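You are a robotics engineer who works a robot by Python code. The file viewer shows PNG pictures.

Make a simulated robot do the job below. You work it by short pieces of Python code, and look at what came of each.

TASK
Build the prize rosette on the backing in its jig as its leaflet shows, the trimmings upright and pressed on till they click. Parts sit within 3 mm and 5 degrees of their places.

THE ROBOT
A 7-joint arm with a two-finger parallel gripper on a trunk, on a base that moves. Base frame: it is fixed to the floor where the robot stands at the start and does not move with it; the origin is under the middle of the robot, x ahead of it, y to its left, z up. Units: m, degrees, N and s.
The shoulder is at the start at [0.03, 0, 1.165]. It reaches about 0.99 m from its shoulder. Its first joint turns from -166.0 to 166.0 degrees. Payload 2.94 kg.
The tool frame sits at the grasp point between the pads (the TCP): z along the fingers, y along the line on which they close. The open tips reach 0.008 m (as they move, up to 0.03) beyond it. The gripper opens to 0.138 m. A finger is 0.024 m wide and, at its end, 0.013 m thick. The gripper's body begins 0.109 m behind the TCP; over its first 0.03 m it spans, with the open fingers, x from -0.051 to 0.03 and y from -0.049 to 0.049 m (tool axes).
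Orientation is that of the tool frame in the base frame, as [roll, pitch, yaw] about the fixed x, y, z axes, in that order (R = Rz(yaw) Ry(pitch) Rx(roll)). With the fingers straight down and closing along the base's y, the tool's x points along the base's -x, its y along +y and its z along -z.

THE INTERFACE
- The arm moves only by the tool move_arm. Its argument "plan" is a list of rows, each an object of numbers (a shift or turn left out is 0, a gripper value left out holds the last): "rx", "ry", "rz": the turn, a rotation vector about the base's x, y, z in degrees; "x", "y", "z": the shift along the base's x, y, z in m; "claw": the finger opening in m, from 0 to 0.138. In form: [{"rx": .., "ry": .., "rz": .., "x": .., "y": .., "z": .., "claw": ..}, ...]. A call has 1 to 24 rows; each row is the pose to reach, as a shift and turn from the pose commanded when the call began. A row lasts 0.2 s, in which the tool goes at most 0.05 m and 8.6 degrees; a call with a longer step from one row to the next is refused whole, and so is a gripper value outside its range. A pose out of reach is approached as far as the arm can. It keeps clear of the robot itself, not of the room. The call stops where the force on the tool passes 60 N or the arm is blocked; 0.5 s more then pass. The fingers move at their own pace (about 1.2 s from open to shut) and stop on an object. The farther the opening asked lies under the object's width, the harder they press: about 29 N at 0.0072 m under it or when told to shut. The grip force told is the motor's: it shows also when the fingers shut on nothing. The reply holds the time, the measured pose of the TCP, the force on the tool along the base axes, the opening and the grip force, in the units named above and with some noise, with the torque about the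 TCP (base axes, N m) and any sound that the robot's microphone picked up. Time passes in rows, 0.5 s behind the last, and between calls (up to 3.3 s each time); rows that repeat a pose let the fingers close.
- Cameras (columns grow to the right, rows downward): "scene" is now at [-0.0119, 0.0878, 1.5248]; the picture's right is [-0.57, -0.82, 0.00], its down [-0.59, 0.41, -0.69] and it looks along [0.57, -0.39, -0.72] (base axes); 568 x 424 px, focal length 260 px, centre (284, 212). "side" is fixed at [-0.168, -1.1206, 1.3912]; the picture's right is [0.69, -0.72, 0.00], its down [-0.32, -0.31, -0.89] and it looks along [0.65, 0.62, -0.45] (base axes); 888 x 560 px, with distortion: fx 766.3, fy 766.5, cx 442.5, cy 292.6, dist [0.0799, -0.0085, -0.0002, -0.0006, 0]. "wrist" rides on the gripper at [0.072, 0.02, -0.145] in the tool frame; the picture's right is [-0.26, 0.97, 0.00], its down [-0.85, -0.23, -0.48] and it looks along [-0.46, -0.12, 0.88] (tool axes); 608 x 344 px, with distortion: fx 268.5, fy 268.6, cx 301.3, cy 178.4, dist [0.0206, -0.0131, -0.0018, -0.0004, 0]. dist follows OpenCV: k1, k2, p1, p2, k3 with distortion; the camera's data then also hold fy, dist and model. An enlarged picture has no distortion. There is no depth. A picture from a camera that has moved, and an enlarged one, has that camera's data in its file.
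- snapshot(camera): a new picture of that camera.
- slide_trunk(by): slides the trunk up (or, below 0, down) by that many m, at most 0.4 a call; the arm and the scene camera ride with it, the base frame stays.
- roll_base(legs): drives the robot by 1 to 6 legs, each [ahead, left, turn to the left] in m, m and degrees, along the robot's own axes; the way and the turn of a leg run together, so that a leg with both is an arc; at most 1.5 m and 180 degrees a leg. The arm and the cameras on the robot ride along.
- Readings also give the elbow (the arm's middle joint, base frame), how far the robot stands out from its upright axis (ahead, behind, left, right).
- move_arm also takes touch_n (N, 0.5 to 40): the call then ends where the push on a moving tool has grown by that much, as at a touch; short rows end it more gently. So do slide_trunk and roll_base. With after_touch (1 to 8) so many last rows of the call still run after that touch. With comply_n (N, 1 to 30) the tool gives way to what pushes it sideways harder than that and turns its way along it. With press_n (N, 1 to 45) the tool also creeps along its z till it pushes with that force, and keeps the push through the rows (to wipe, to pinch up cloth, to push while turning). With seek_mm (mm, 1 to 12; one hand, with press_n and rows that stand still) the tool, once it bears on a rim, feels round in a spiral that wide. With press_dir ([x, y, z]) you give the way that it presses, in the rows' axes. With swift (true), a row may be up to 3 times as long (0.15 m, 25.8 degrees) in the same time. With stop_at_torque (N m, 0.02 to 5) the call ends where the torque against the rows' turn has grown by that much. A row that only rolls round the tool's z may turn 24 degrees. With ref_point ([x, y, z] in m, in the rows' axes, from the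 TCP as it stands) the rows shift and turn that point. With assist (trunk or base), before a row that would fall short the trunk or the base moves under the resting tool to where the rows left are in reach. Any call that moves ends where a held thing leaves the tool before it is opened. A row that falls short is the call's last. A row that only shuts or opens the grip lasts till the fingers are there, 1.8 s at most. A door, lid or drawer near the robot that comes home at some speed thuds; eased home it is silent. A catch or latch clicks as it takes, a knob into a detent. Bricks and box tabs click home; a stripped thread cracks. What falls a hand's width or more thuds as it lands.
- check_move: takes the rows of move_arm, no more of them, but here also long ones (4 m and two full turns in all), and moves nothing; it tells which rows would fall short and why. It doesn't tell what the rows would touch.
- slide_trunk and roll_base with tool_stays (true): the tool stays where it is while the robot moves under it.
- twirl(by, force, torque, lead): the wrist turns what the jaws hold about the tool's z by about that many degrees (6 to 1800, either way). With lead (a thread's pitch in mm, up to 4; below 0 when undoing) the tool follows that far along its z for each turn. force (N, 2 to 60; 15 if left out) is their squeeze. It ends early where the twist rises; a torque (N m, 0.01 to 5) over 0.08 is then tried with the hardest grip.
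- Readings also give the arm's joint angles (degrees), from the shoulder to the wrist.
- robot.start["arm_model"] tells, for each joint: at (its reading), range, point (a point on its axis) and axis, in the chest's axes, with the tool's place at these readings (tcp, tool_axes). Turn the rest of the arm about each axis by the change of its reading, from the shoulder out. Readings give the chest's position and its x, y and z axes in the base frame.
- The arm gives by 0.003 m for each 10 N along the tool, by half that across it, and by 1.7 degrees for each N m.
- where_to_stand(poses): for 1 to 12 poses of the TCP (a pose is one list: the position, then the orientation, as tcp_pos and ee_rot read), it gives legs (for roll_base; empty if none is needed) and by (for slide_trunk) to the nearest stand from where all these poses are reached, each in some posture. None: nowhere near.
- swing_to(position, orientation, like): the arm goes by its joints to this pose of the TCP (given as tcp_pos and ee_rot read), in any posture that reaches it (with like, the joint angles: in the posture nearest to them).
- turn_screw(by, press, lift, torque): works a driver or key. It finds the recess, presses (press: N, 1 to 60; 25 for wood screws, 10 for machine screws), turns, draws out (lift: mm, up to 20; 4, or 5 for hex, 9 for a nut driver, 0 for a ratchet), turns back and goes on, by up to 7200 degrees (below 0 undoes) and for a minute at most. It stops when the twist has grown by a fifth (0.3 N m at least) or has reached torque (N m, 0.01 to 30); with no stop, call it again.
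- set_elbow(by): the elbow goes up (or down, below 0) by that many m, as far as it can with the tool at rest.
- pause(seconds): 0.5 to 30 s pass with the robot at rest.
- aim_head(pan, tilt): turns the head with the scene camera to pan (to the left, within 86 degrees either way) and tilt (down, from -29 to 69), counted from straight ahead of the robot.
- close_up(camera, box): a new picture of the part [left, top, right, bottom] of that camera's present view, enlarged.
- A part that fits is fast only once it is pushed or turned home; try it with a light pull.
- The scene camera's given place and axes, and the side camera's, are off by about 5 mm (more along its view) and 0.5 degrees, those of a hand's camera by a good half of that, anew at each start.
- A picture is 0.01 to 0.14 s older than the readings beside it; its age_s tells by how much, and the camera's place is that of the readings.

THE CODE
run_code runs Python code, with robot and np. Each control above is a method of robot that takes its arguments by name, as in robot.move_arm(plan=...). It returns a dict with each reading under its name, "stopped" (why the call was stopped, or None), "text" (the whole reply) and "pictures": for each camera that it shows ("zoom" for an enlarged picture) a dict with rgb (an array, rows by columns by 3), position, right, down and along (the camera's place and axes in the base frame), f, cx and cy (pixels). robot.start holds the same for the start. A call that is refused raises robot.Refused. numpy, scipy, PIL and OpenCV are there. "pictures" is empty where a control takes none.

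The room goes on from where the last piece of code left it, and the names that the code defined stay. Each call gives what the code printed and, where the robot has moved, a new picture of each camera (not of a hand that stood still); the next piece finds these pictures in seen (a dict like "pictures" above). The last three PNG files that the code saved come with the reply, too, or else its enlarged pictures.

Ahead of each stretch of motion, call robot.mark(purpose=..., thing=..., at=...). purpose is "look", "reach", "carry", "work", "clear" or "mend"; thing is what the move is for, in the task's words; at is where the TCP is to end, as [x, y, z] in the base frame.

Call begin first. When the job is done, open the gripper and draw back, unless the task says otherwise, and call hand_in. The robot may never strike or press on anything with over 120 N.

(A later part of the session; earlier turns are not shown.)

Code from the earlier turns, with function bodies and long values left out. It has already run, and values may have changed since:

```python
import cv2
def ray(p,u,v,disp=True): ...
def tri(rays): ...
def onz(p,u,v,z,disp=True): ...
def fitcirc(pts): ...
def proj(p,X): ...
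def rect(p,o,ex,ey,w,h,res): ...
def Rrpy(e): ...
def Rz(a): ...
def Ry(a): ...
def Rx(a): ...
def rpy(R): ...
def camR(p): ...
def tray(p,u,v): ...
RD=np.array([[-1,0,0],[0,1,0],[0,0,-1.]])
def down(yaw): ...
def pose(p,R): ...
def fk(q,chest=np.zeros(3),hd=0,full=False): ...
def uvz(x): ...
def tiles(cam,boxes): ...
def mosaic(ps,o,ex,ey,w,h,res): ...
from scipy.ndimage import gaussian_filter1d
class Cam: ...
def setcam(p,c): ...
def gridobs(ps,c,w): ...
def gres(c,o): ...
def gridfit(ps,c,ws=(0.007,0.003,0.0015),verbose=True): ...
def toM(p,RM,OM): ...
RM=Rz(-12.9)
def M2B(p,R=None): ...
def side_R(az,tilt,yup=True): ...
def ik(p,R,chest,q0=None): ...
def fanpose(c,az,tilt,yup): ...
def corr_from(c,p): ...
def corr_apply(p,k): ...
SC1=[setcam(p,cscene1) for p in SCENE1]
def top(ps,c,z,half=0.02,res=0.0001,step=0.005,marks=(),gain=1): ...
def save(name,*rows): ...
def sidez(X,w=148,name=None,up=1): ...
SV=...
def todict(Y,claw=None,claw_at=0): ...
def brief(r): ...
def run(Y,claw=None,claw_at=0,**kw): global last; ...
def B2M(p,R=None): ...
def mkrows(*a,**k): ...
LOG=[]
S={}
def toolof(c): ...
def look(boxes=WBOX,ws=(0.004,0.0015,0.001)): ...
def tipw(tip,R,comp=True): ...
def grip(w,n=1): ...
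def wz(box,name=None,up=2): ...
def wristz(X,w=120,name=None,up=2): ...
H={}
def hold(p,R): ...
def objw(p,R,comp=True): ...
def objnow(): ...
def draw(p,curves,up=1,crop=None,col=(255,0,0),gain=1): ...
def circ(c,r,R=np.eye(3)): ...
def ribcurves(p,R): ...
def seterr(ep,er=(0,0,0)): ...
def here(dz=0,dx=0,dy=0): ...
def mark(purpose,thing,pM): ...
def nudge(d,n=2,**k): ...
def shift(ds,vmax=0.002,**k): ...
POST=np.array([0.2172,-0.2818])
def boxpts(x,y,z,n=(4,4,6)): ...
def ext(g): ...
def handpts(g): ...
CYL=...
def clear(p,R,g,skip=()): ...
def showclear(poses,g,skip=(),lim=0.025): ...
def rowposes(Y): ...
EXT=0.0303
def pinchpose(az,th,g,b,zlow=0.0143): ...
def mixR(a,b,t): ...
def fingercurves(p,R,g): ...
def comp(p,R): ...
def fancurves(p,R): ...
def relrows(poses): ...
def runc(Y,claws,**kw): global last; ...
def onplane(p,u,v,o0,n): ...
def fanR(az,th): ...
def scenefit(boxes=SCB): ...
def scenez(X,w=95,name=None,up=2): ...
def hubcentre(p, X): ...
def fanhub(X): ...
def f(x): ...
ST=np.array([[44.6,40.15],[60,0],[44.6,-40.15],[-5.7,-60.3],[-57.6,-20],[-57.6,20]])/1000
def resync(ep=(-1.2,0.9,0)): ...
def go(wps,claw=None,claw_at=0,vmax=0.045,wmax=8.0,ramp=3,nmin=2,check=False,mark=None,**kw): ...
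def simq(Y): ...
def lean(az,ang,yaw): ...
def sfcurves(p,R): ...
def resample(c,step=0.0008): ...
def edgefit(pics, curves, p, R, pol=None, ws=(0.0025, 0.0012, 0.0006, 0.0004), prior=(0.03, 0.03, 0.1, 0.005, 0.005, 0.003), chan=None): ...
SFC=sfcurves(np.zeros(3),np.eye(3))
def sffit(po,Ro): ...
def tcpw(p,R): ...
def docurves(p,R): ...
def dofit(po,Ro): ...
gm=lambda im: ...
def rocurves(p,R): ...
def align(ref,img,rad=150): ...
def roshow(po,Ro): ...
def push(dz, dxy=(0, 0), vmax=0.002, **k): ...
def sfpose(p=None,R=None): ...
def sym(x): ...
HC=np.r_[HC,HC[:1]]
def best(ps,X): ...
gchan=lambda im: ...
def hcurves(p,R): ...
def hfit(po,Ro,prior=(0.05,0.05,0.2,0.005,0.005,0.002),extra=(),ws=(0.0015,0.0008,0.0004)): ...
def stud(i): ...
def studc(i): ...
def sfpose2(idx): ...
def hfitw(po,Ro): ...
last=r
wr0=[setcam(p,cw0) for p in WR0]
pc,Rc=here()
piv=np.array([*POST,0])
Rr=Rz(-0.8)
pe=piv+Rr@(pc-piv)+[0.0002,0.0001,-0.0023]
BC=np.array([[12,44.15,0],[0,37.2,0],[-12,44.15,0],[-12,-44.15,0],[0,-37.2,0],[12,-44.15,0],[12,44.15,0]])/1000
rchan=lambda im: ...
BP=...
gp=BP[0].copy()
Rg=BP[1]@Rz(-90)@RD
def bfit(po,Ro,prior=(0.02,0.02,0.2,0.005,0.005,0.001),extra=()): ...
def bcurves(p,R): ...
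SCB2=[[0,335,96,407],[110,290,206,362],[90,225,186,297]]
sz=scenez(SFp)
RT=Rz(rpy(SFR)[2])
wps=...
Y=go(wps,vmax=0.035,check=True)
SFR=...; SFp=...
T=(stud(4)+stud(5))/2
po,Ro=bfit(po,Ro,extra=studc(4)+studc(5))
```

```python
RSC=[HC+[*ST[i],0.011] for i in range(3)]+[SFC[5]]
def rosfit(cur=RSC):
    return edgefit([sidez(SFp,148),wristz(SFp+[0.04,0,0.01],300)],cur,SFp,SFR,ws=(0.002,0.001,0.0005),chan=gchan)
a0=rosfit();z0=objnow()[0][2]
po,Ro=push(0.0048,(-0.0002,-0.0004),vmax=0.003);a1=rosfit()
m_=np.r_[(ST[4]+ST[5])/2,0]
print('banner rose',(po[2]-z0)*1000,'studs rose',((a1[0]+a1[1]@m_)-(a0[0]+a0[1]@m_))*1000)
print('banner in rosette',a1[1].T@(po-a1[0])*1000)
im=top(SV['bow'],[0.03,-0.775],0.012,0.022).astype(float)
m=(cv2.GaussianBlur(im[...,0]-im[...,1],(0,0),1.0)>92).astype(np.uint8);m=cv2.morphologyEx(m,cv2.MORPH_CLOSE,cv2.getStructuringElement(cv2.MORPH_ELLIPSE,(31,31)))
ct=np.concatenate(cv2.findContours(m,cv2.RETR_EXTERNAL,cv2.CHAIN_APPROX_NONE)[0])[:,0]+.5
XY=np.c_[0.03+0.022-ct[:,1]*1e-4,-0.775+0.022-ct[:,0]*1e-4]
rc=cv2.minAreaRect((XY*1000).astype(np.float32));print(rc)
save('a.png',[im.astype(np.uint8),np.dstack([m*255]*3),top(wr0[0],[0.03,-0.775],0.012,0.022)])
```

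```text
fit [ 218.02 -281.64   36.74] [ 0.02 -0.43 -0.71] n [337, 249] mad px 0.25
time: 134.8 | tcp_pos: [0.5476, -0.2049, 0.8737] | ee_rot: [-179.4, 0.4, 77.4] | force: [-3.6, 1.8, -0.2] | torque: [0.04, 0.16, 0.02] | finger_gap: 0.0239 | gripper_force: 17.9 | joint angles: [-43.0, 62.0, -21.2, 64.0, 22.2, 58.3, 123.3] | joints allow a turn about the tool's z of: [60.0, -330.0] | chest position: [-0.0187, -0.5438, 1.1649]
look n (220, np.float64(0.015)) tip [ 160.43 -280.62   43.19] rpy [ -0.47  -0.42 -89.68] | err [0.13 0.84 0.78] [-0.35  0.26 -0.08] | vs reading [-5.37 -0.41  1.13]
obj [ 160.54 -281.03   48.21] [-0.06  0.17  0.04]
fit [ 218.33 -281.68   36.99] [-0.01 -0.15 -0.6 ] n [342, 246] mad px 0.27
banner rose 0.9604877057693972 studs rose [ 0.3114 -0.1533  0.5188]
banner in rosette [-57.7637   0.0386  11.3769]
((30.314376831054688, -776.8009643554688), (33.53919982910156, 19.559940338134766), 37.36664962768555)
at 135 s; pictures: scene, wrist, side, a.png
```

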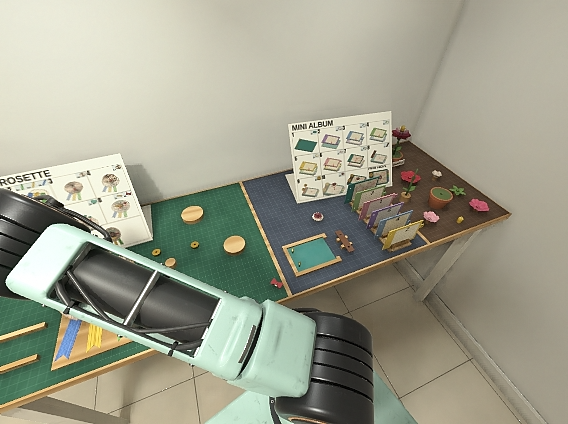

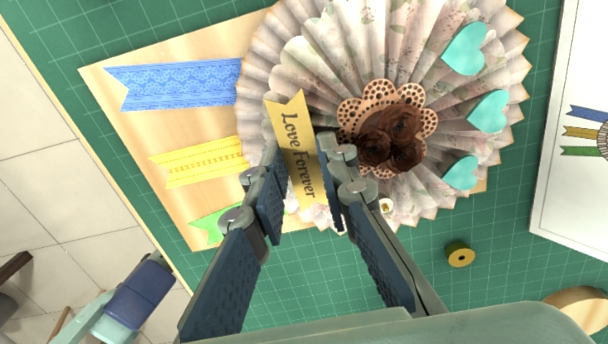

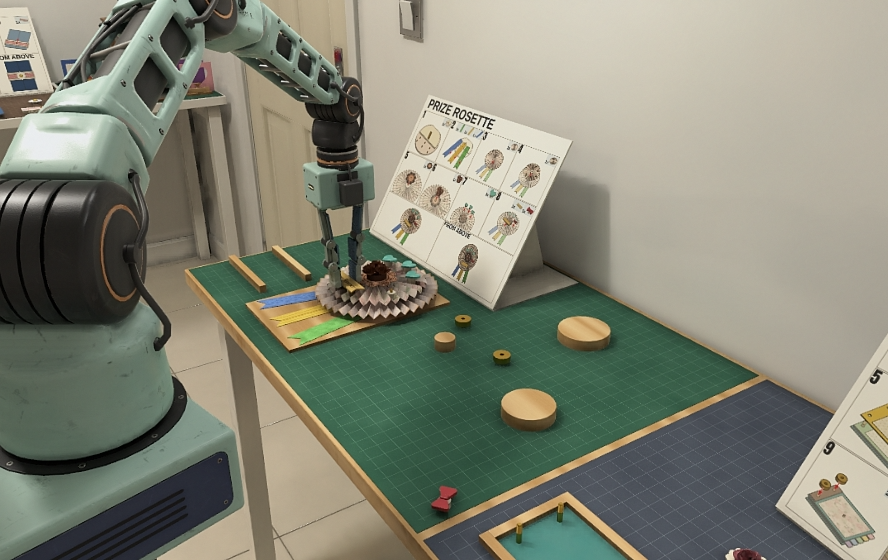

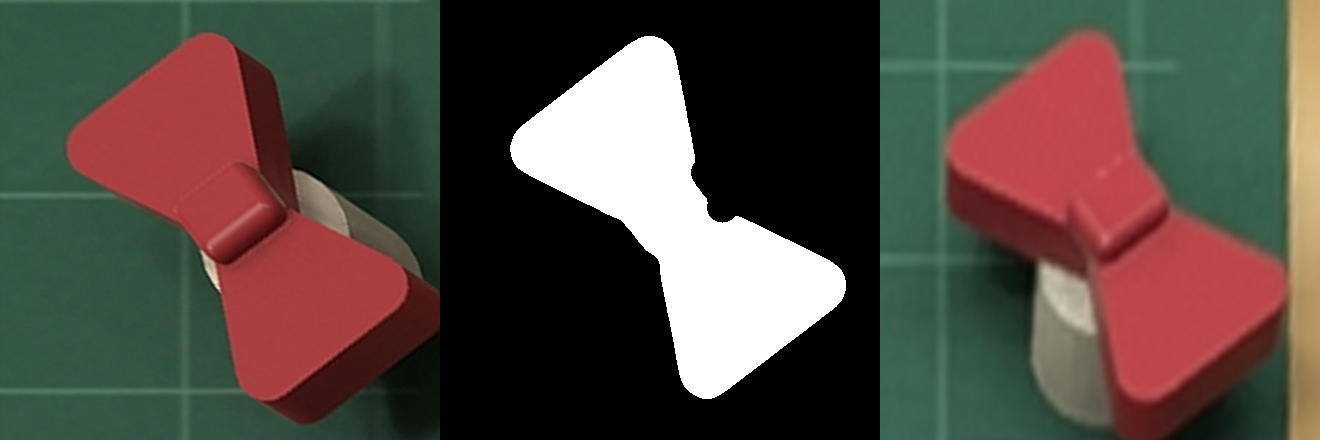

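```python
WP=(np.array([0.03031,-0.7768,0.012]),Rz(-52.63))
ct=max(cv2.findContours(cv2.dilate(m,cv2.getStructuringElement(cv2.MORPH_ELLIPSE,(5,5))),cv2.RETR_EXTERNAL,cv2.CHAIN_APPROX_NONE)[0],key=len)[:,0]+.5
q=(np.c_[0.03+0.022-ct[:,1]*1e-4,-0.775+0.022-ct[:,0]*1e-4]-WP[0][:2])@WP[1][:2,:2]
if np.sum(q[:-1,0]*q[1:,1]-q[1:,0]*q[:-1,1])<0: q=q[::-1]
q=gaussian_filter1d(q,2,axis=0,mode='wrap');q=np.roll(q,-np.argmin(q[:,1]),0);q=q[q[:,1]>0.006][::3]
WC=[np.c_[q,np.zeros(len(q))],np.c_[-q,np.zeros(len(q))]]
def wcurves(p,R): return [p+c@R.T for c in WC]+[circ(p-R[:,2]*0.012,0.0075,R)]
def wfit(po,Ro,prior=(0.002,0.002,0.2,0.005,0.005,0.001),extra=()):
    g1=sidez(po,148);f1=wristz(po,102)
    po,Ro=edgefit([g1,f1],WC,po,Ro,ws=(0.0015,0.0008,0.0004),prior=prior,chan=lambda im:(im[...,0]*2-im[...,1])/100)
    save('a.png',[draw(g1,wcurves(po,Ro)+list(extra),2,(po-[0,0,0.004],800,500),gain=1.3),draw(f1,wcurves(po,Ro)+list(extra),1.4,gain=1.3)]);return po,Ro
mark('clear','banner',here(0.03)[0])
Y=np.zeros((3,6));Y[:,:3]=RM@np.array([-0.0012,0.0,-0.0013]);runc(Y,[None,None,0.030])
CYL['ban']=(*T[:2],0.046,0.047)
gp=WP[0].copy();gp[2]=0.005+EXT;Rg=WP[1]@RD
seterr([-1.0,0.8,1.5],[-0.2,-0.1,-0.1])
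wps=[here(0.03,-0.002,-0.002),tcpw([0.10,-0.52,0.10],down(-70)),tcpw(gp+[0.001,0.004,0.032],Rg),tcpw(gp+[0,0,0.0008],Rg)]
Y=go(wps,vmax=0.04,check=True);showclear(rowposes(Y)[2:],0.044,skip=('bow',));print(simq(Y)[-3:])
r=go(wps,vmax=0.04,claw=0.045,claw_at=0.4,mark=('reach','bow',gp))
look(ws=(0.006,0.0015,0.001));print(S['p']*1000,gp*1000)
WP=wfit(*WP)
```

```text
time: 135.9 | tcp_pos: [0.5466, -0.2049, 0.8719] | ee_rot: [-179.8, 0.3, 77.3] | force: [0.2, 1.1, -0.2] | mean force: [-0.69, 0.37, -0.25] | torque: [0.0, 0.02, 0.0] | finger_gap: 0.0305 | gripper_force: 0.0 | joint angles: [-43.2, 61.8, -21.2, 64.7, 22.1, 57.6, 123.2] | joints allow a turn about the tool's z of: [60.0, -330.0] | chest position: [-0.0186, -0.5439, 1.165]
17 every row is in reach
{'rose': (19.4, 0), 'ban': (23.9, 0), 'table': (4.4, 14)}
[[ 14  28  -7 138  14  15  32]
 [ 17  32  -5 137  14  11  30]
 [ 17  34  -4 137  15  10  30]]
time: 139.6 | tcp_pos: [0.3091, -0.6588, 0.835] | ee_rot: [180.0, 0.1, 114.4] | force: [-0.8, -0.1, 0.2] | torque: [-0.01, -0.04, 0.0] | finger_gap: 0.045 | gripper_force: 0.0 | joint angles: [17.1, 33.5, -4.7, 137.0, 15.5, 9.9, 29.7] | joints allow a turn about the tool's z of: [200.0, -280.0] | chest position: [-0.0186, -0.544, 1.165]
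look n (118, np.float64(0.019)) tip [  29.56 -777.24    5.64] rpy [  0.13  -0.12 -52.74] | err [-1.84  0.37  1.34] [-0.22 -0.28 -0.21] | vs reading [-3.29  0.36  0.06]
[  29.4685 -777.2292   35.9423] [  30.31 -776.8    35.3 ]
fit [  30.41 -776.68   11.97] [  0.01  -0.01 -52.92] n [51, 99] mad px 0.49
at 140 s; pictures: scene, wrist, side, a.png
```

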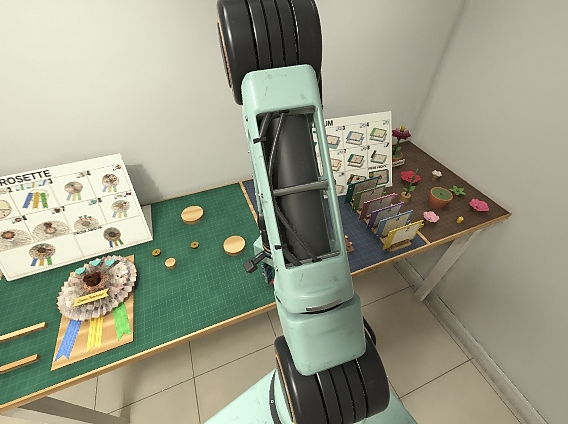

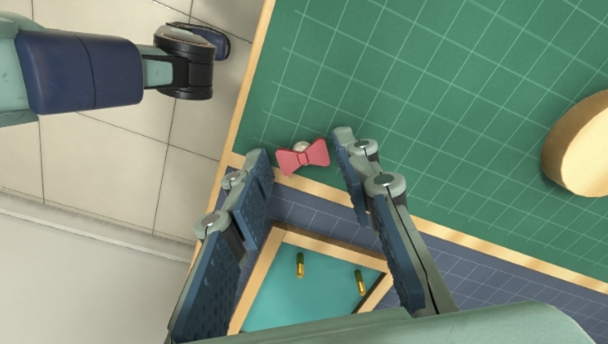

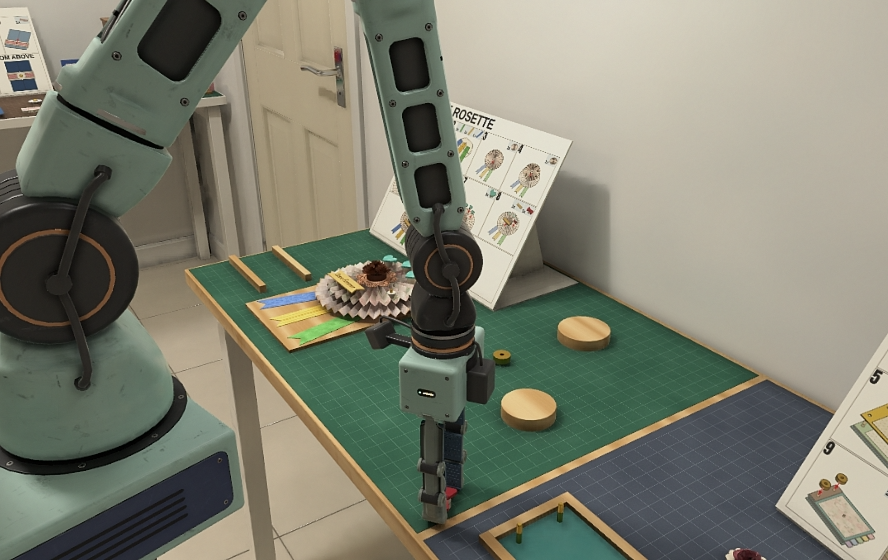

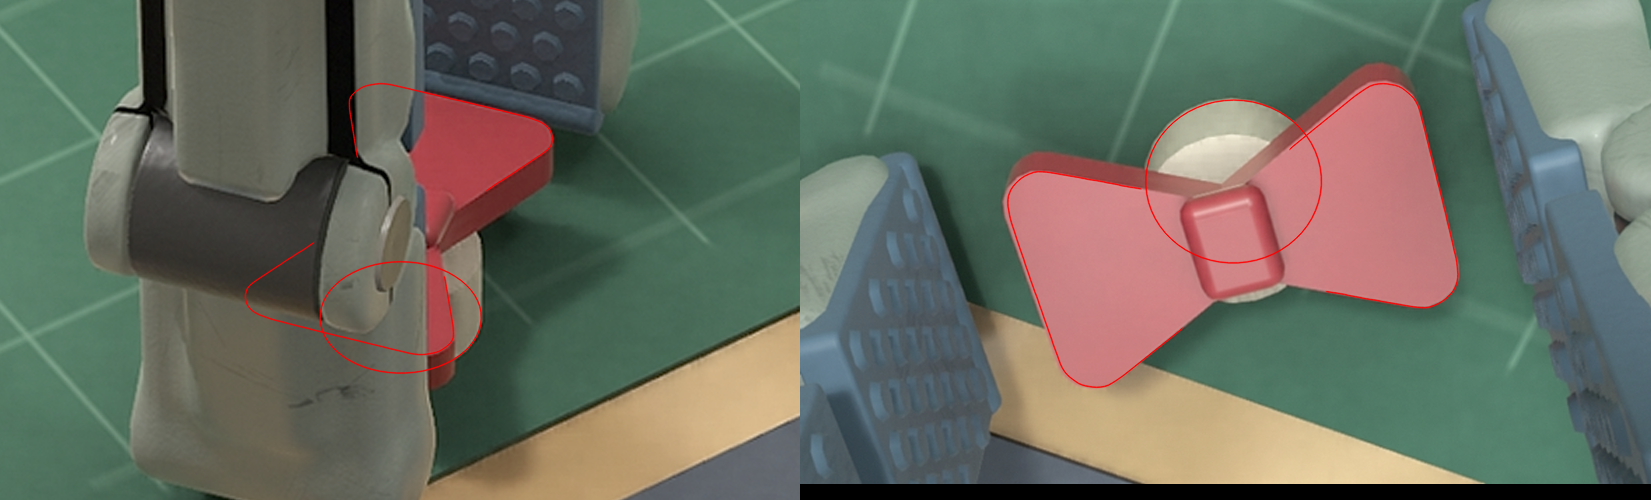

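```python
sz=scenez(SFp);SFp,SFR=edgefit([sz],RSC+[BC+[-0.0576,0,0.010]],SFp,SFR,ws=(0.002,0.001,0.0005),prior=(1e-4,1e-4,0.1,0.005,0.005,0.00003),chan=gchan)
nudge([0.0006,0.0004,-0.0007],2,claw=0.028)
look(ws=(0.006,0.0015,0.001));po,Ro=wfit(*WP)
assert last['gripper_force']>10
hold(po,Ro);print(H['p']*1000)
T=stud(3);RT=Rz(rpy(SFR)[2])
seterr([0.6,0.5,0.5],[0.05,-0.22,-0.3])
wps=[objw(po+[0.002,0.004,0.028],Rz(-51)),objw([0.13,-0.55,0.08],Rz(-25)),objw(T+[-0.002,-0.010,0.037],RT),objw(T+[0,0,0.0220],RT)]
Y=go(wps,vmax=0.038,check=True);showclear(rowposes(Y)[2:],0.034,skip=('bow','ban'))
r=go(wps,vmax=0.038,mark=('carry','bow',objw(T+[0,0,0.012],RT)[0]))
look(ws=(0.006,0.0015,0.001));po,Ro=objnow();print(po*1000,rpy(Ro))
SFp,SFR=edgefit([sidez(SFp,148)]+S['tiles'],RSC+[BC+[-0.0576,0,0.010]],SFp,SFR,ws=(0.001,0.0005),prior=(1e-3,1e-3,0.1,0.005,0.005,0.001),chan=gchan);T=stud(3)
po,Ro=wfit(po,Ro,extra=studc(3));print((po-T)*1000)
```

```text
fit [ 217.86 -282.43   36.98] [ 0.    0.   -0.35] n [581] mad px 0.29
time: 140.1 | tcp_pos: [0.3114, -0.6589, 0.8347] | ee_rot: [180.0, 0.1, 114.4] | force: [-0.1, -1.0, -0.1] | torque: [-0.02, 0.0, 0.01] | finger_gap: 0.0341 | gripper_force: 13.6 | joint angles: [16.9, 33.5, -4.7, 136.7, 15.5, 10.0, 29.8] | joints allow a turn about the tool's z of: [200.0, -280.0] | chest position: [-0.0185, -0.5439, 1.165]
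look n (122, np.float64(0.02)) tip [  30.94 -776.64    5.71] rpy [  0.13  -0.12 -52.73] | err [-1.06  0.57  2.11] [-0.22 -0.28 -0.2 ] | vs reading [-4.24 -0.11  0.7 ]
fit [  30.84 -776.52   12.09] [  2.2   -1.67 -53.2 ] n [42, 99] mad px 0.39
[ 0.1483  0.0037 23.9156]
17 every row is in reach
{'rose': (5.1, 14), 'sf': (7.2, 14), 'h3': (23.7, 14)}
time: 143.9 | tcp_pos: [0.5858, -0.2743, 0.8849] | ee_rot: [-178.1, -1.5, 167.1] | force: [-0.3, 0.1, -0.4] | torque: [0.01, 0.02, 0.03] | finger_gap: 0.0341 | gripper_force: 17.2 | joint angles: [-24.5, 60.3, 1.4, 61.8, -2.2, 60.1, 39.5] | joints allow a turn about the tool's z of: [150.0, -230.0] | chest position: [-0.0185, -0.5439, 1.1649]
look n (474, np.float64(0.036)) tip [ 212.21 -341.9    54.73] rpy [-1.93  1.35  0.01] | err [0.94 1.46 2.64] [ 0.18 -0.43 -0.35] | vs reading [-0.96 -1.47  0.75]
[ 212.2158 -341.6793   61.1159] [ 0.1292 -0.2133 -0.4078]
fit [ 217.74 -282.53   37.12] [-0.03 -0.01 -0.37] n [433, 26, 226, 0, 160] mad px 0.5
fit [ 212.04 -341.74   61.17] [ 0.13 -0.21 -0.75] n [36, 95] mad px 0.78
[ 0.3912  1.047  24.0222]
at 144 s; pictures: scene, wrist, side, a.png
```

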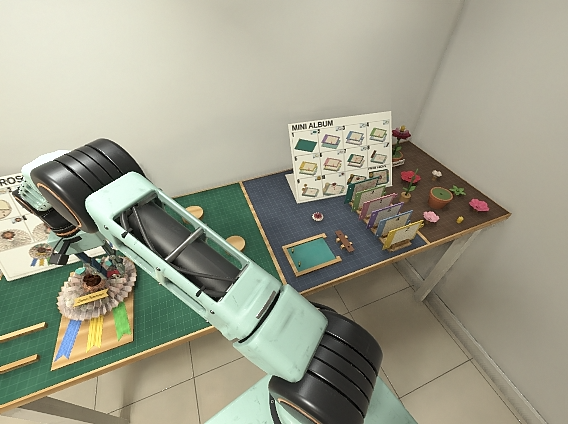

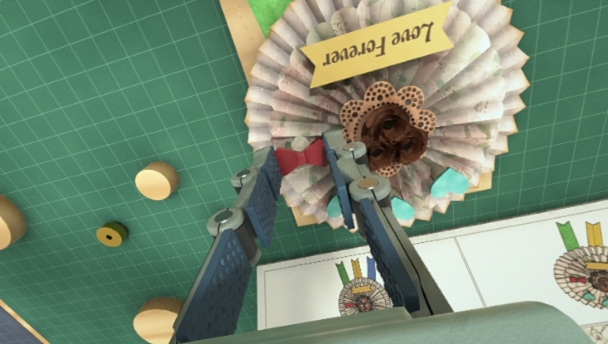

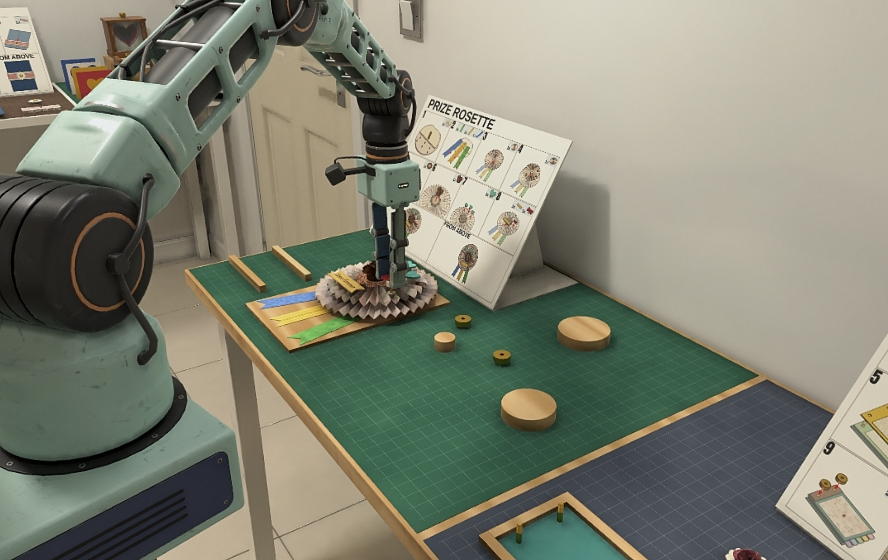

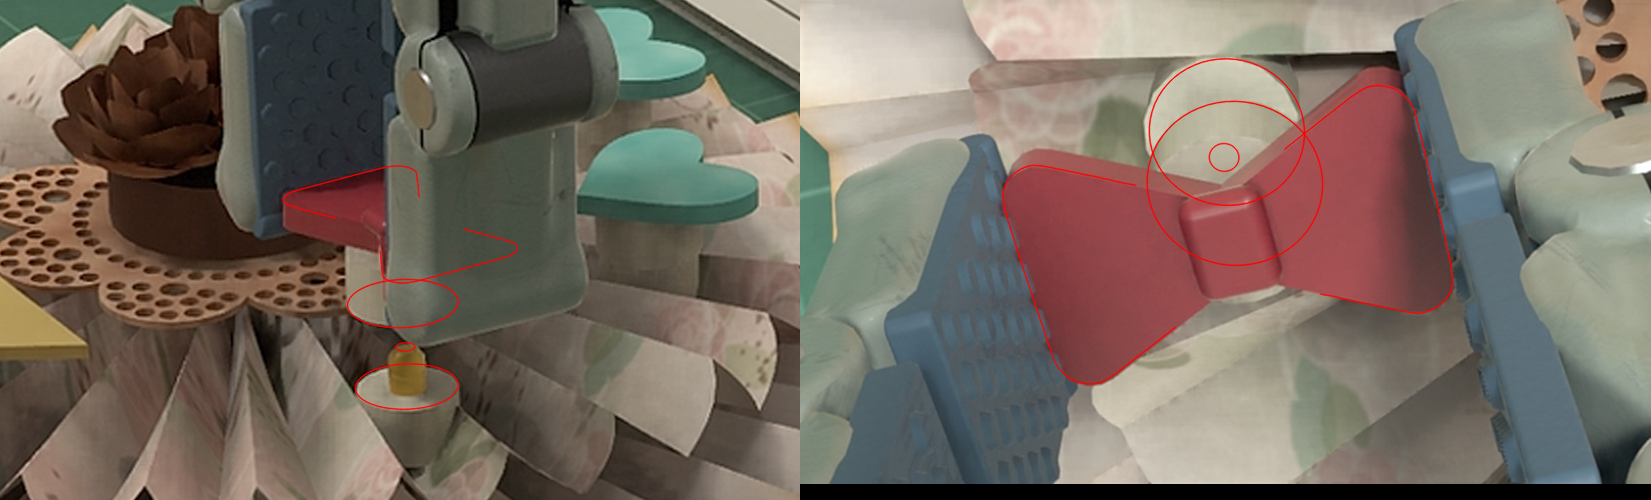

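```python
H['R']=LOG[-2]['R'].T@Rz(-52.85);print(rpy(objnow()[1]))
T=stud(3)+[0,-0.0003,0]
S['ep']=np.array([0.0009,0.0012,0.002])
r=go([objw(T+[0,0,0.0200],RT)],vmax=0.003,wmax=1.2,ramp=1.5)
look();po,Ro=objnow();print((po-T)*1000,rpy(Ro))
wfit(po,Ro,prior=(1e-4,1e-4,0.2,0.005,0.005,0.001),extra=studc(3))
```

```text
[-2.0634  1.4698 -0.1195]
time: 145.0 | tcp_pos: [0.5826, -0.2771, 0.88] | ee_rot: [179.8, -0.2, 167.2] | force: [0.9, 0.1, -0.4] | torque: [-0.04, 0.0, 0.02] | finger_gap: 0.0341 | gripper_force: 16.9 | joint angles: [-23.7, 58.5, 1.9, 66.5, -1.7, 55.1, 38.7] | joints allow a turn about the tool's z of: [160.0, -240.0] | chest position: [-0.0185, -0.544, 1.1649]
look n (432, np.float64(0.035)) tip [ 211.95 -343.49   49.95] rpy [0.15 0.15 0.06] | err [1.19 0.78 1.19] [ 0.2  -0.16 -0.06] | vs reading [ 0.31 -1.59 -1.05]
[ 0.1693 -0.4116 19.1931] [ 0.0192  0.2782 -0.0635]
fit [ 211.49 -343.62   56.9 ] [ 0.02  0.28 -1.17] n [40, 86] mad px 0.68
at 145 s; pictures: scene, wrist, side, a.png
```

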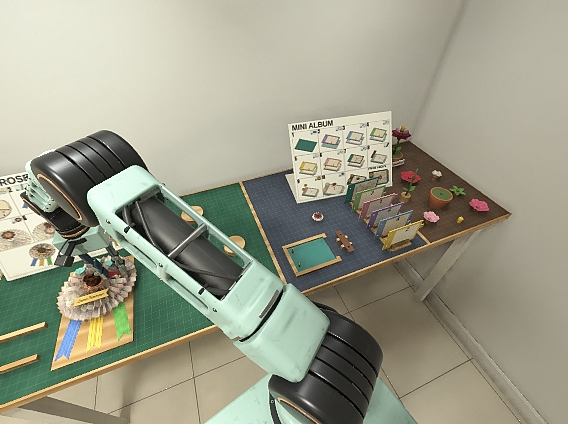

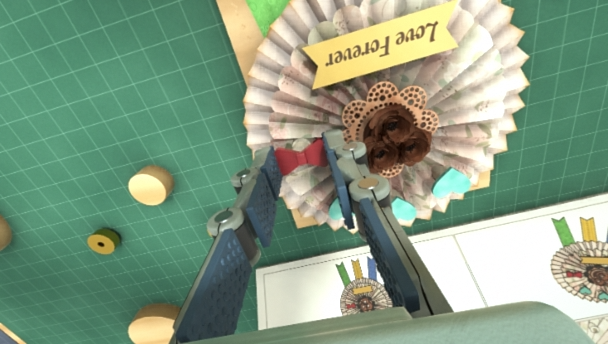

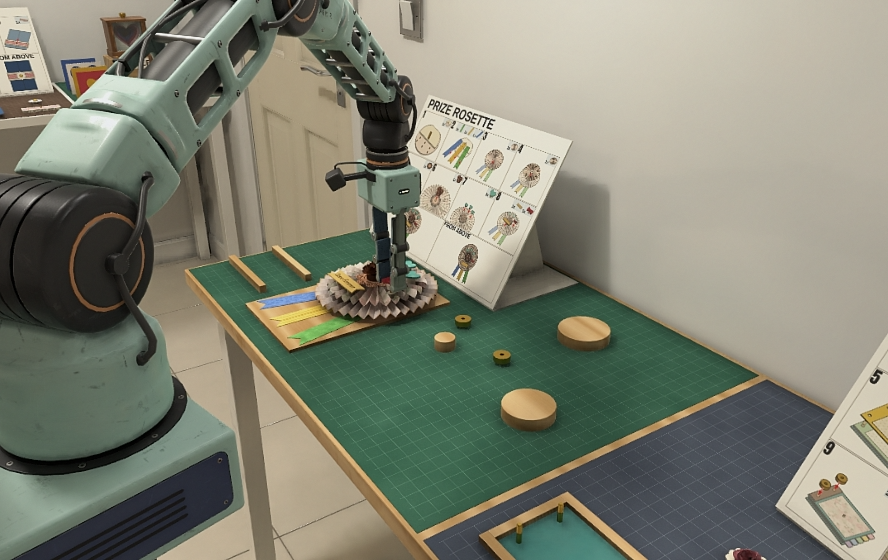

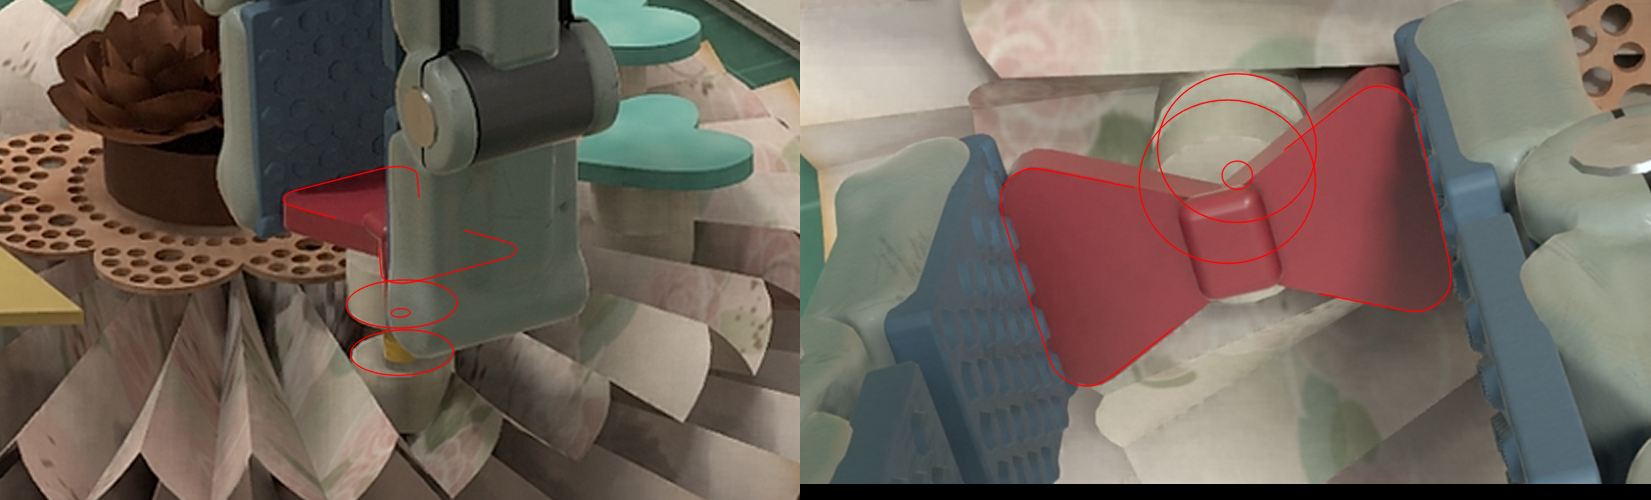

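```python
mark('work','bow',objw(T+[0,0,0.012],RT)[0])
po,Ro=push(-0.0102,(-0.0001,0.0003),vmax=0.002,touch_n=8)
print(last['text'])
print((po-T)*1000)
```

```text
time: 146.4 | tcp_pos: [0.5826, -0.2757, 0.873] | ee_rot: [180.0, -0.1, 167.2] | force: [0.9, -1.9, 5.2] | torque: [-0.1, 0.02, -0.03] | finger_gap: 0.0341 | gripper_force: 17.2 | joint angles: [-23.9, 59.3, 1.8, 66.2, -1.8, 54.6, 38.9] | joints allow a turn about the tool's z of: [160.0, -240.0] | chest position: [-0.0189, -0.5442, 1.165] | heard: snap
look n (407, np.float64(0.034)) tip [ 211.58 -343.03   42.43] rpy [0.   0.08 0.06] | err [0.87 1.02 3.87] [ 0.05 -0.23 -0.06] | vs reading [-0.23 -1.31 -0.23]
obj [ 211.44 -343.02   48.81] [-0.12  0.2  -0.07]
time: 146.4
tcp_pos: [0.5826, -0.2757, 0.873]
ee_rot: [180.0, -0.1, 167.2]
force: [0.9, -1.9, 5.2]
torque: [-0.1, 0.02, -0.03]
finger_gap: 0.0341
gripper_force: 17.2
joint angles: [-23.9, 59.3, 1.8, 66.2, -1.8, 54.6, 38.9]
elbow: [0.3116, -0.4096, 1.3206]
joints allow a turn about the tool's z of: [160.0, -240.0]
trunk travel left (down, up): [-0.385, 0.068]
robot x, y, heading: [-0.0204, -0.544, 0.5]
stands out: [0.656, 0.283, 0.322, 0.283]
chest position: [-0.0189, -0.5442, 1.165]
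chest axes: [[1.0, 0.0044, 0.0004], [-0.0044, 1.0, 0.0003], [-0.0004, -0.0003, 1.0]]
head pan, tilt: [-34.7, 46.1]
heard: snap
[-0.215   0.0631 11.6665]
at 146 s; pictures: scene, wrist, side, 727_zoom.png, 728_zoom.png, 729_zoom.png
```

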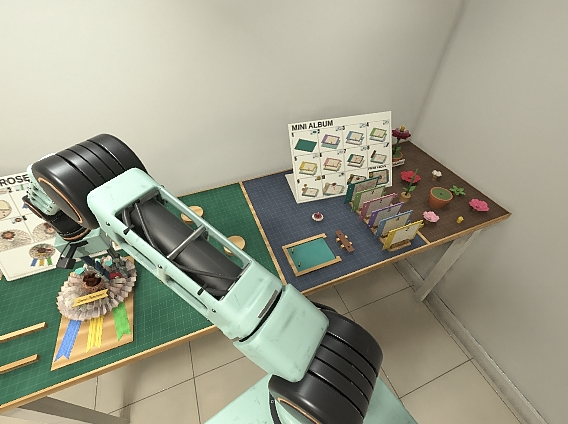

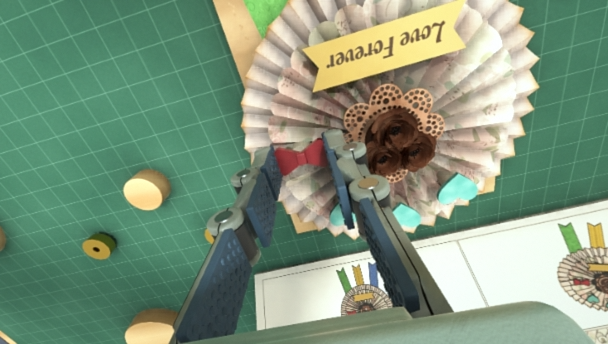

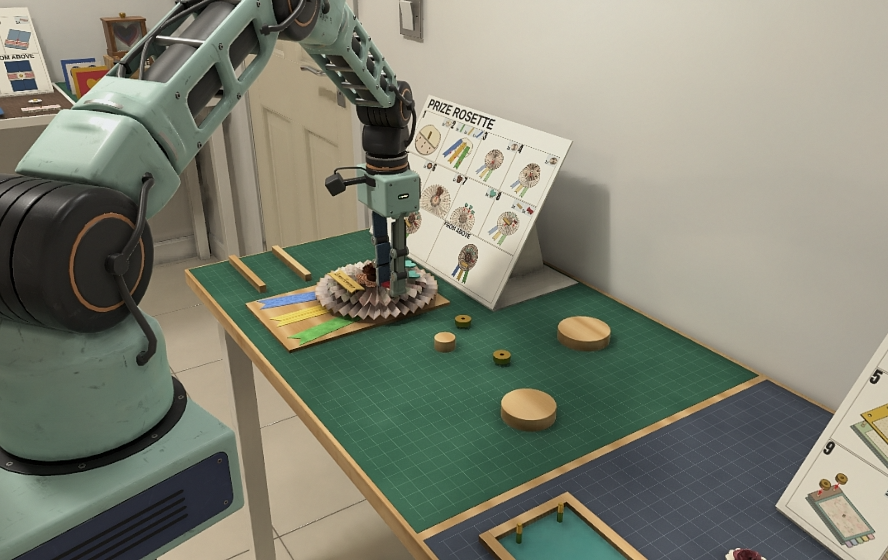

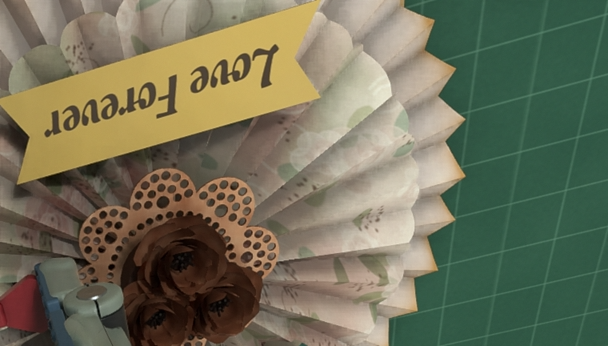

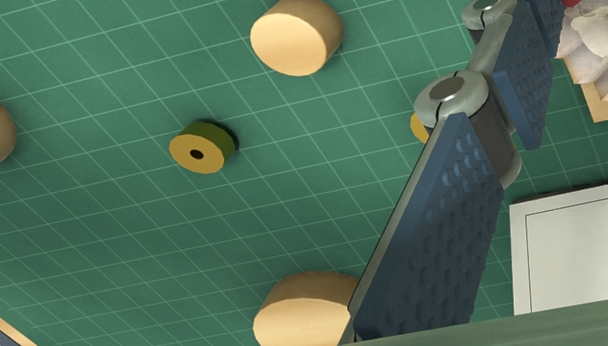

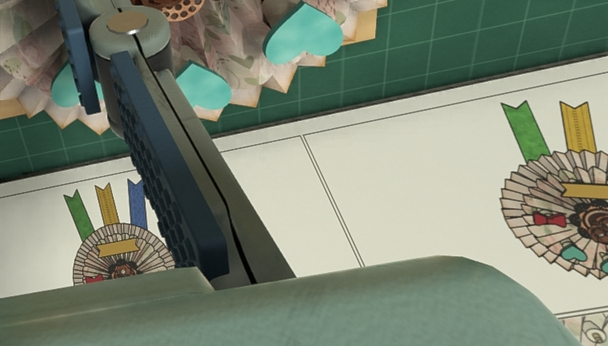

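```python
try:
    a0=rosfit(RSC[:3]+[BC+[-0.0576,0,0.010]])
    print(a0)
except Exception as e:
    import traceback; traceback.print_exc()
```

```text
fit [ 217.8  -281.73   37.41] [ 0.35 -0.29 -0.41] n [381, 166] mad px 0.36
(array([ 0.2178, -0.2817,  0.0374]), array([[ 1.    ,  0.0072, -0.005 ],
       [-0.0072,  1.    , -0.006 ],
       [ 0.005 ,  0.006 ,  1.    ]]))
at 146 s; pictures: 731_zoom.png, 732_zoom.png
```

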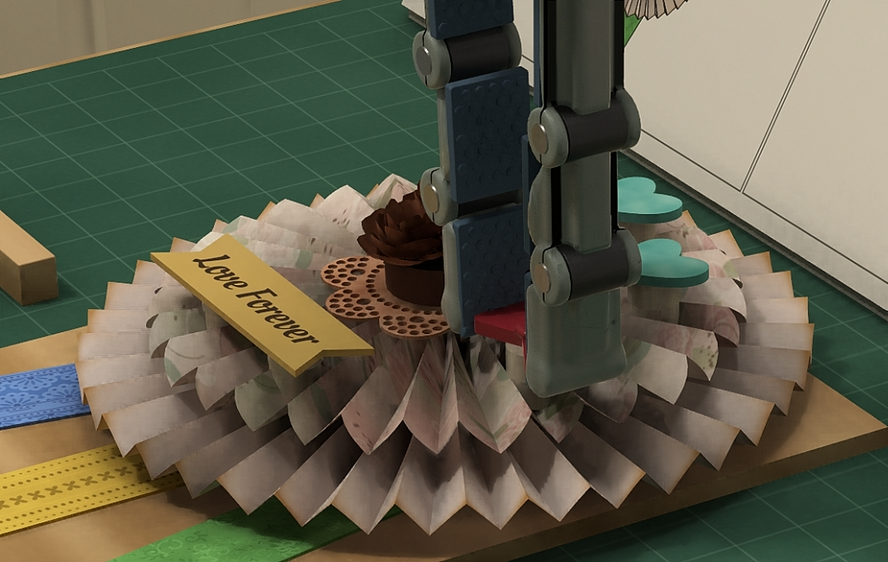

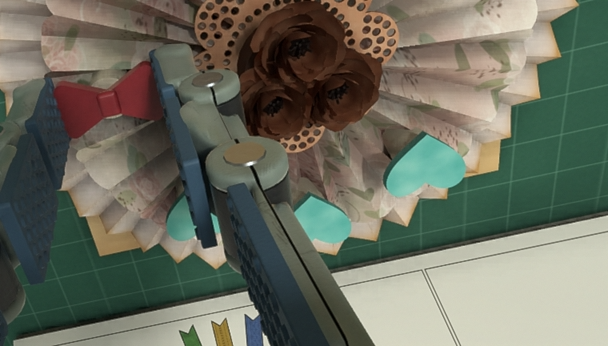

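```python
mark('work','bow',objw(T+[0,0,0.0135],RT)[0])
po,Ro=push(0.0033,vmax=0.003)
print((po-T)*1000)
a1=rosfit(RSC[:3]+[BC+[-0.0576,0,0.010]])
loc=a0[1].T@(T-a0[0])
print('stud moved',((a1[0]+a1[1]@loc)-T)*1000)
```

```text
time: 147.2 | tcp_pos: [0.5814, -0.2762, 0.8727] | ee_rot: [180.0, -0.2, 167.2] | force: [-0.1, 1.1, -1.0] | torque: [-0.1, -0.01, 0.01] | finger_gap: 0.0341 | gripper_force: 16.4 | joint angles: [-23.9, 59.1, 1.8, 66.5, -1.7, 54.6, 38.9] | joints allow a turn about the tool's z of: [160.0, -240.0] | chest position: [-0.0185, -0.5438, 1.1648]
look n (413, np.float64(0.034)) tip [ 210.28 -342.69   42.95] rpy [0.02 0.19 0.08] | err [-0.37  1.35  1.09] [ 0.07 -0.12 -0.04] | vs reading [-1.18 -0.65 -0.73]
obj [ 210.16 -342.69   49.34] [-0.11  0.31 -0.04]
[-1.4961  0.4025 12.192 ]
fit [ 216.51 -281.4    37.88] [ 0.38 -0.17 -0.4 ] n [383, 165] mad px 0.33
stud moved [-1.2782  0.3291  0.4447]
at 147 s; pictures: scene, wrist, side, 737_zoom.png, 738_zoom.png, 739_zoom.png
```

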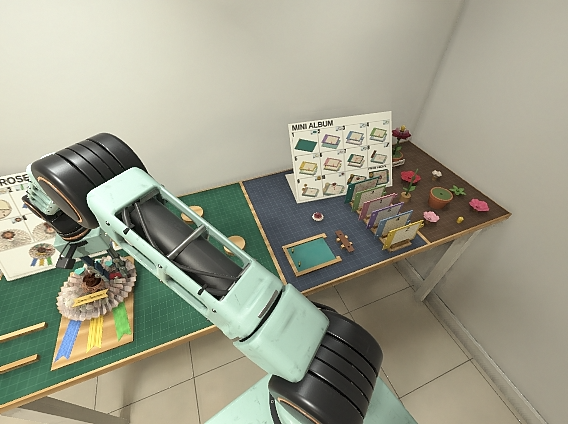

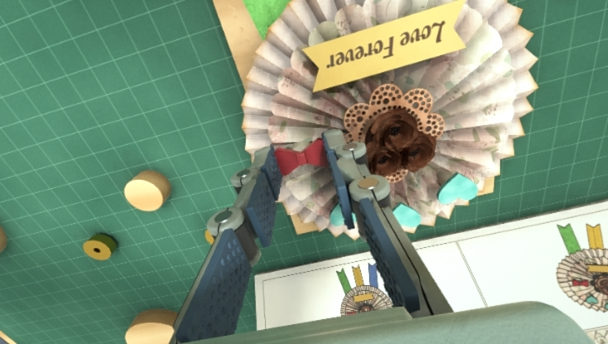

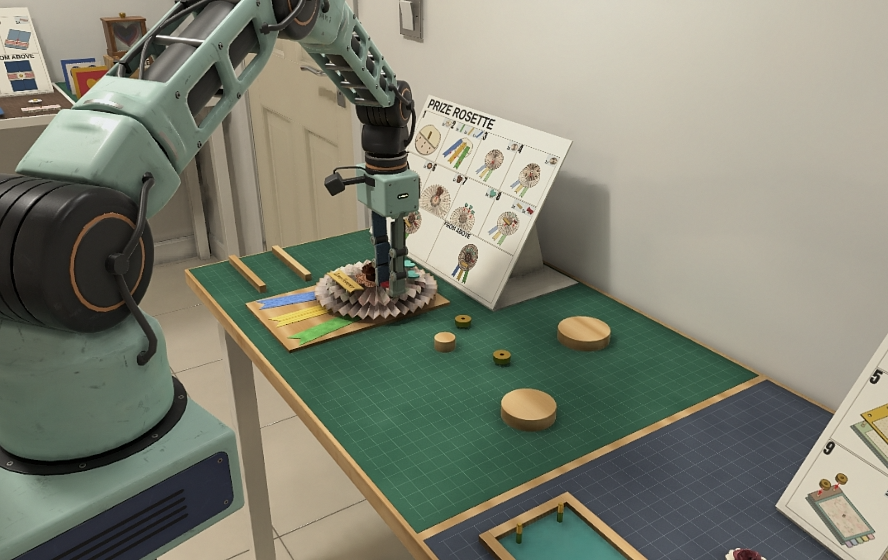

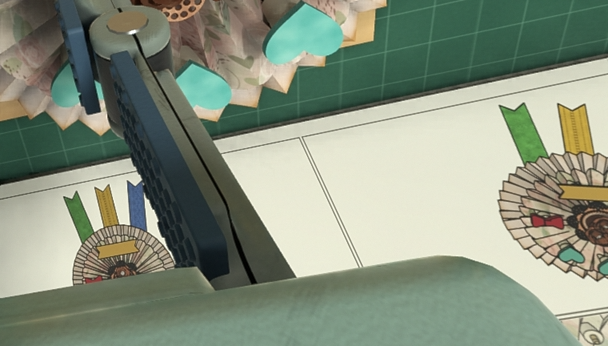

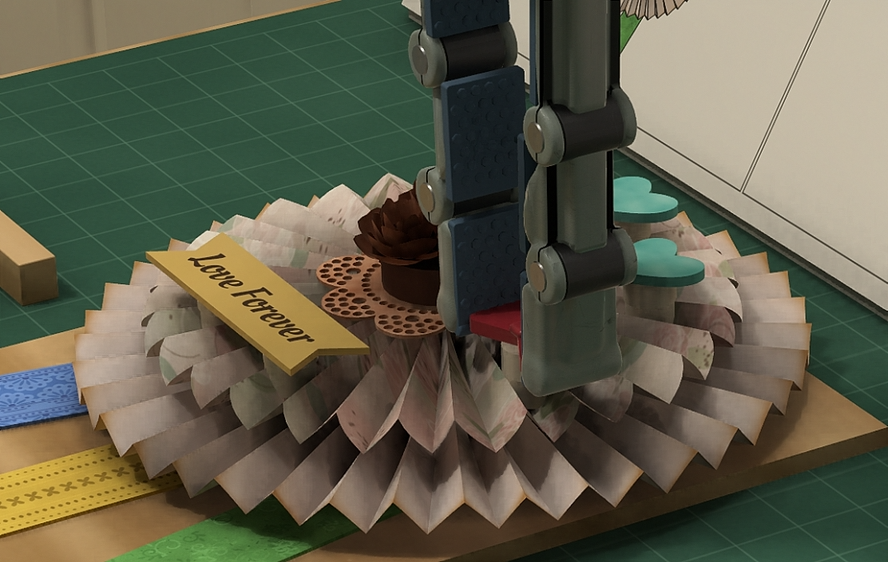

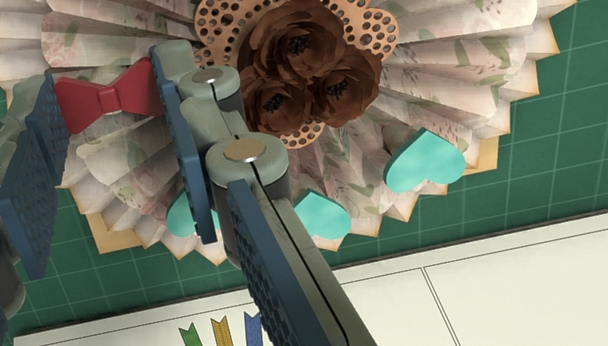

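```python
mark('clear','bow',here(0.14,-0.12,-0.2)[0])
Y=np.zeros((3,6));Y[:,:3]=RM@np.array([0.0005,-0.0002,-0.0008])
runc(Y,[None,None,0.040])
print(last['text'])
look()
a2=rosfit(RSC[:3]+[BC+[-0.0576,0,0.010]])
```

```text
time: 148.1 | tcp_pos: [0.5823, -0.277, 0.8729] | ee_rot: [-180.0, -0.4, 167.3] | force: [0.0, 0.9, -0.6] | mean force: [0.5, -0.04, -0.37] | torque: [0.01, 0.03, 0.02] | finger_gap: 0.0398 | gripper_force: 0.0 | joint angles: [-23.7, 59.3, 1.8, 66.2, -1.7, 54.7, 38.7] | joints allow a turn about the tool's z of: [160.0, -240.0] | chest position: [-0.0186, -0.5439, 1.1649]
time: 148.1
tcp_pos: [0.5823, -0.277, 0.8729]
ee_rot: [-180.0, -0.4, 167.3]
force: [0.0, 0.9, -0.6]
mean force: [0.5, -0.04, -0.37]
torque: [0.01, 0.03, 0.02]
finger_gap: 0.0398
gripper_force: 0.0
joint angles: [-23.7, 59.3, 1.8, 66.2, -1.7, 54.7, 38.7]
elbow: [0.3096, -0.409, 1.3171]
joints allow a turn about the tool's z of: [160.0, -240.0]
trunk travel left (down, up): [-0.385, 0.068]
robot x, y, heading: [-0.0204, -0.544, 0.5]
stands out: [0.657, 0.283, 0.322, 0.283]
chest position: [-0.0186, -0.5439, 1.1649]
chest axes: [[1.0, 0.0045, 0.0], [-0.0045, 1.0, 0.0], [0.0, 0.0, 1.0]]
head pan, tilt: [-34.7, 46.1]
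look n (410, np.float64(0.035)) tip [ 211.77 -343.46   42.6 ] rpy [0.04 0.24 0.08] | err [0.64 0.77 1.54] [ 0.09 -0.07 -0.05] | vs reading [-0.7  -1.17  0.6 ]
fit [ 217.98 -282.24   36.92] [-0.28 -0.09 -0.46] n [375, 166] mad px 0.43
at 148 s; pictures: scene, wrist, side, 745_zoom.png, 746_zoom.png, 747_zoom.png
```

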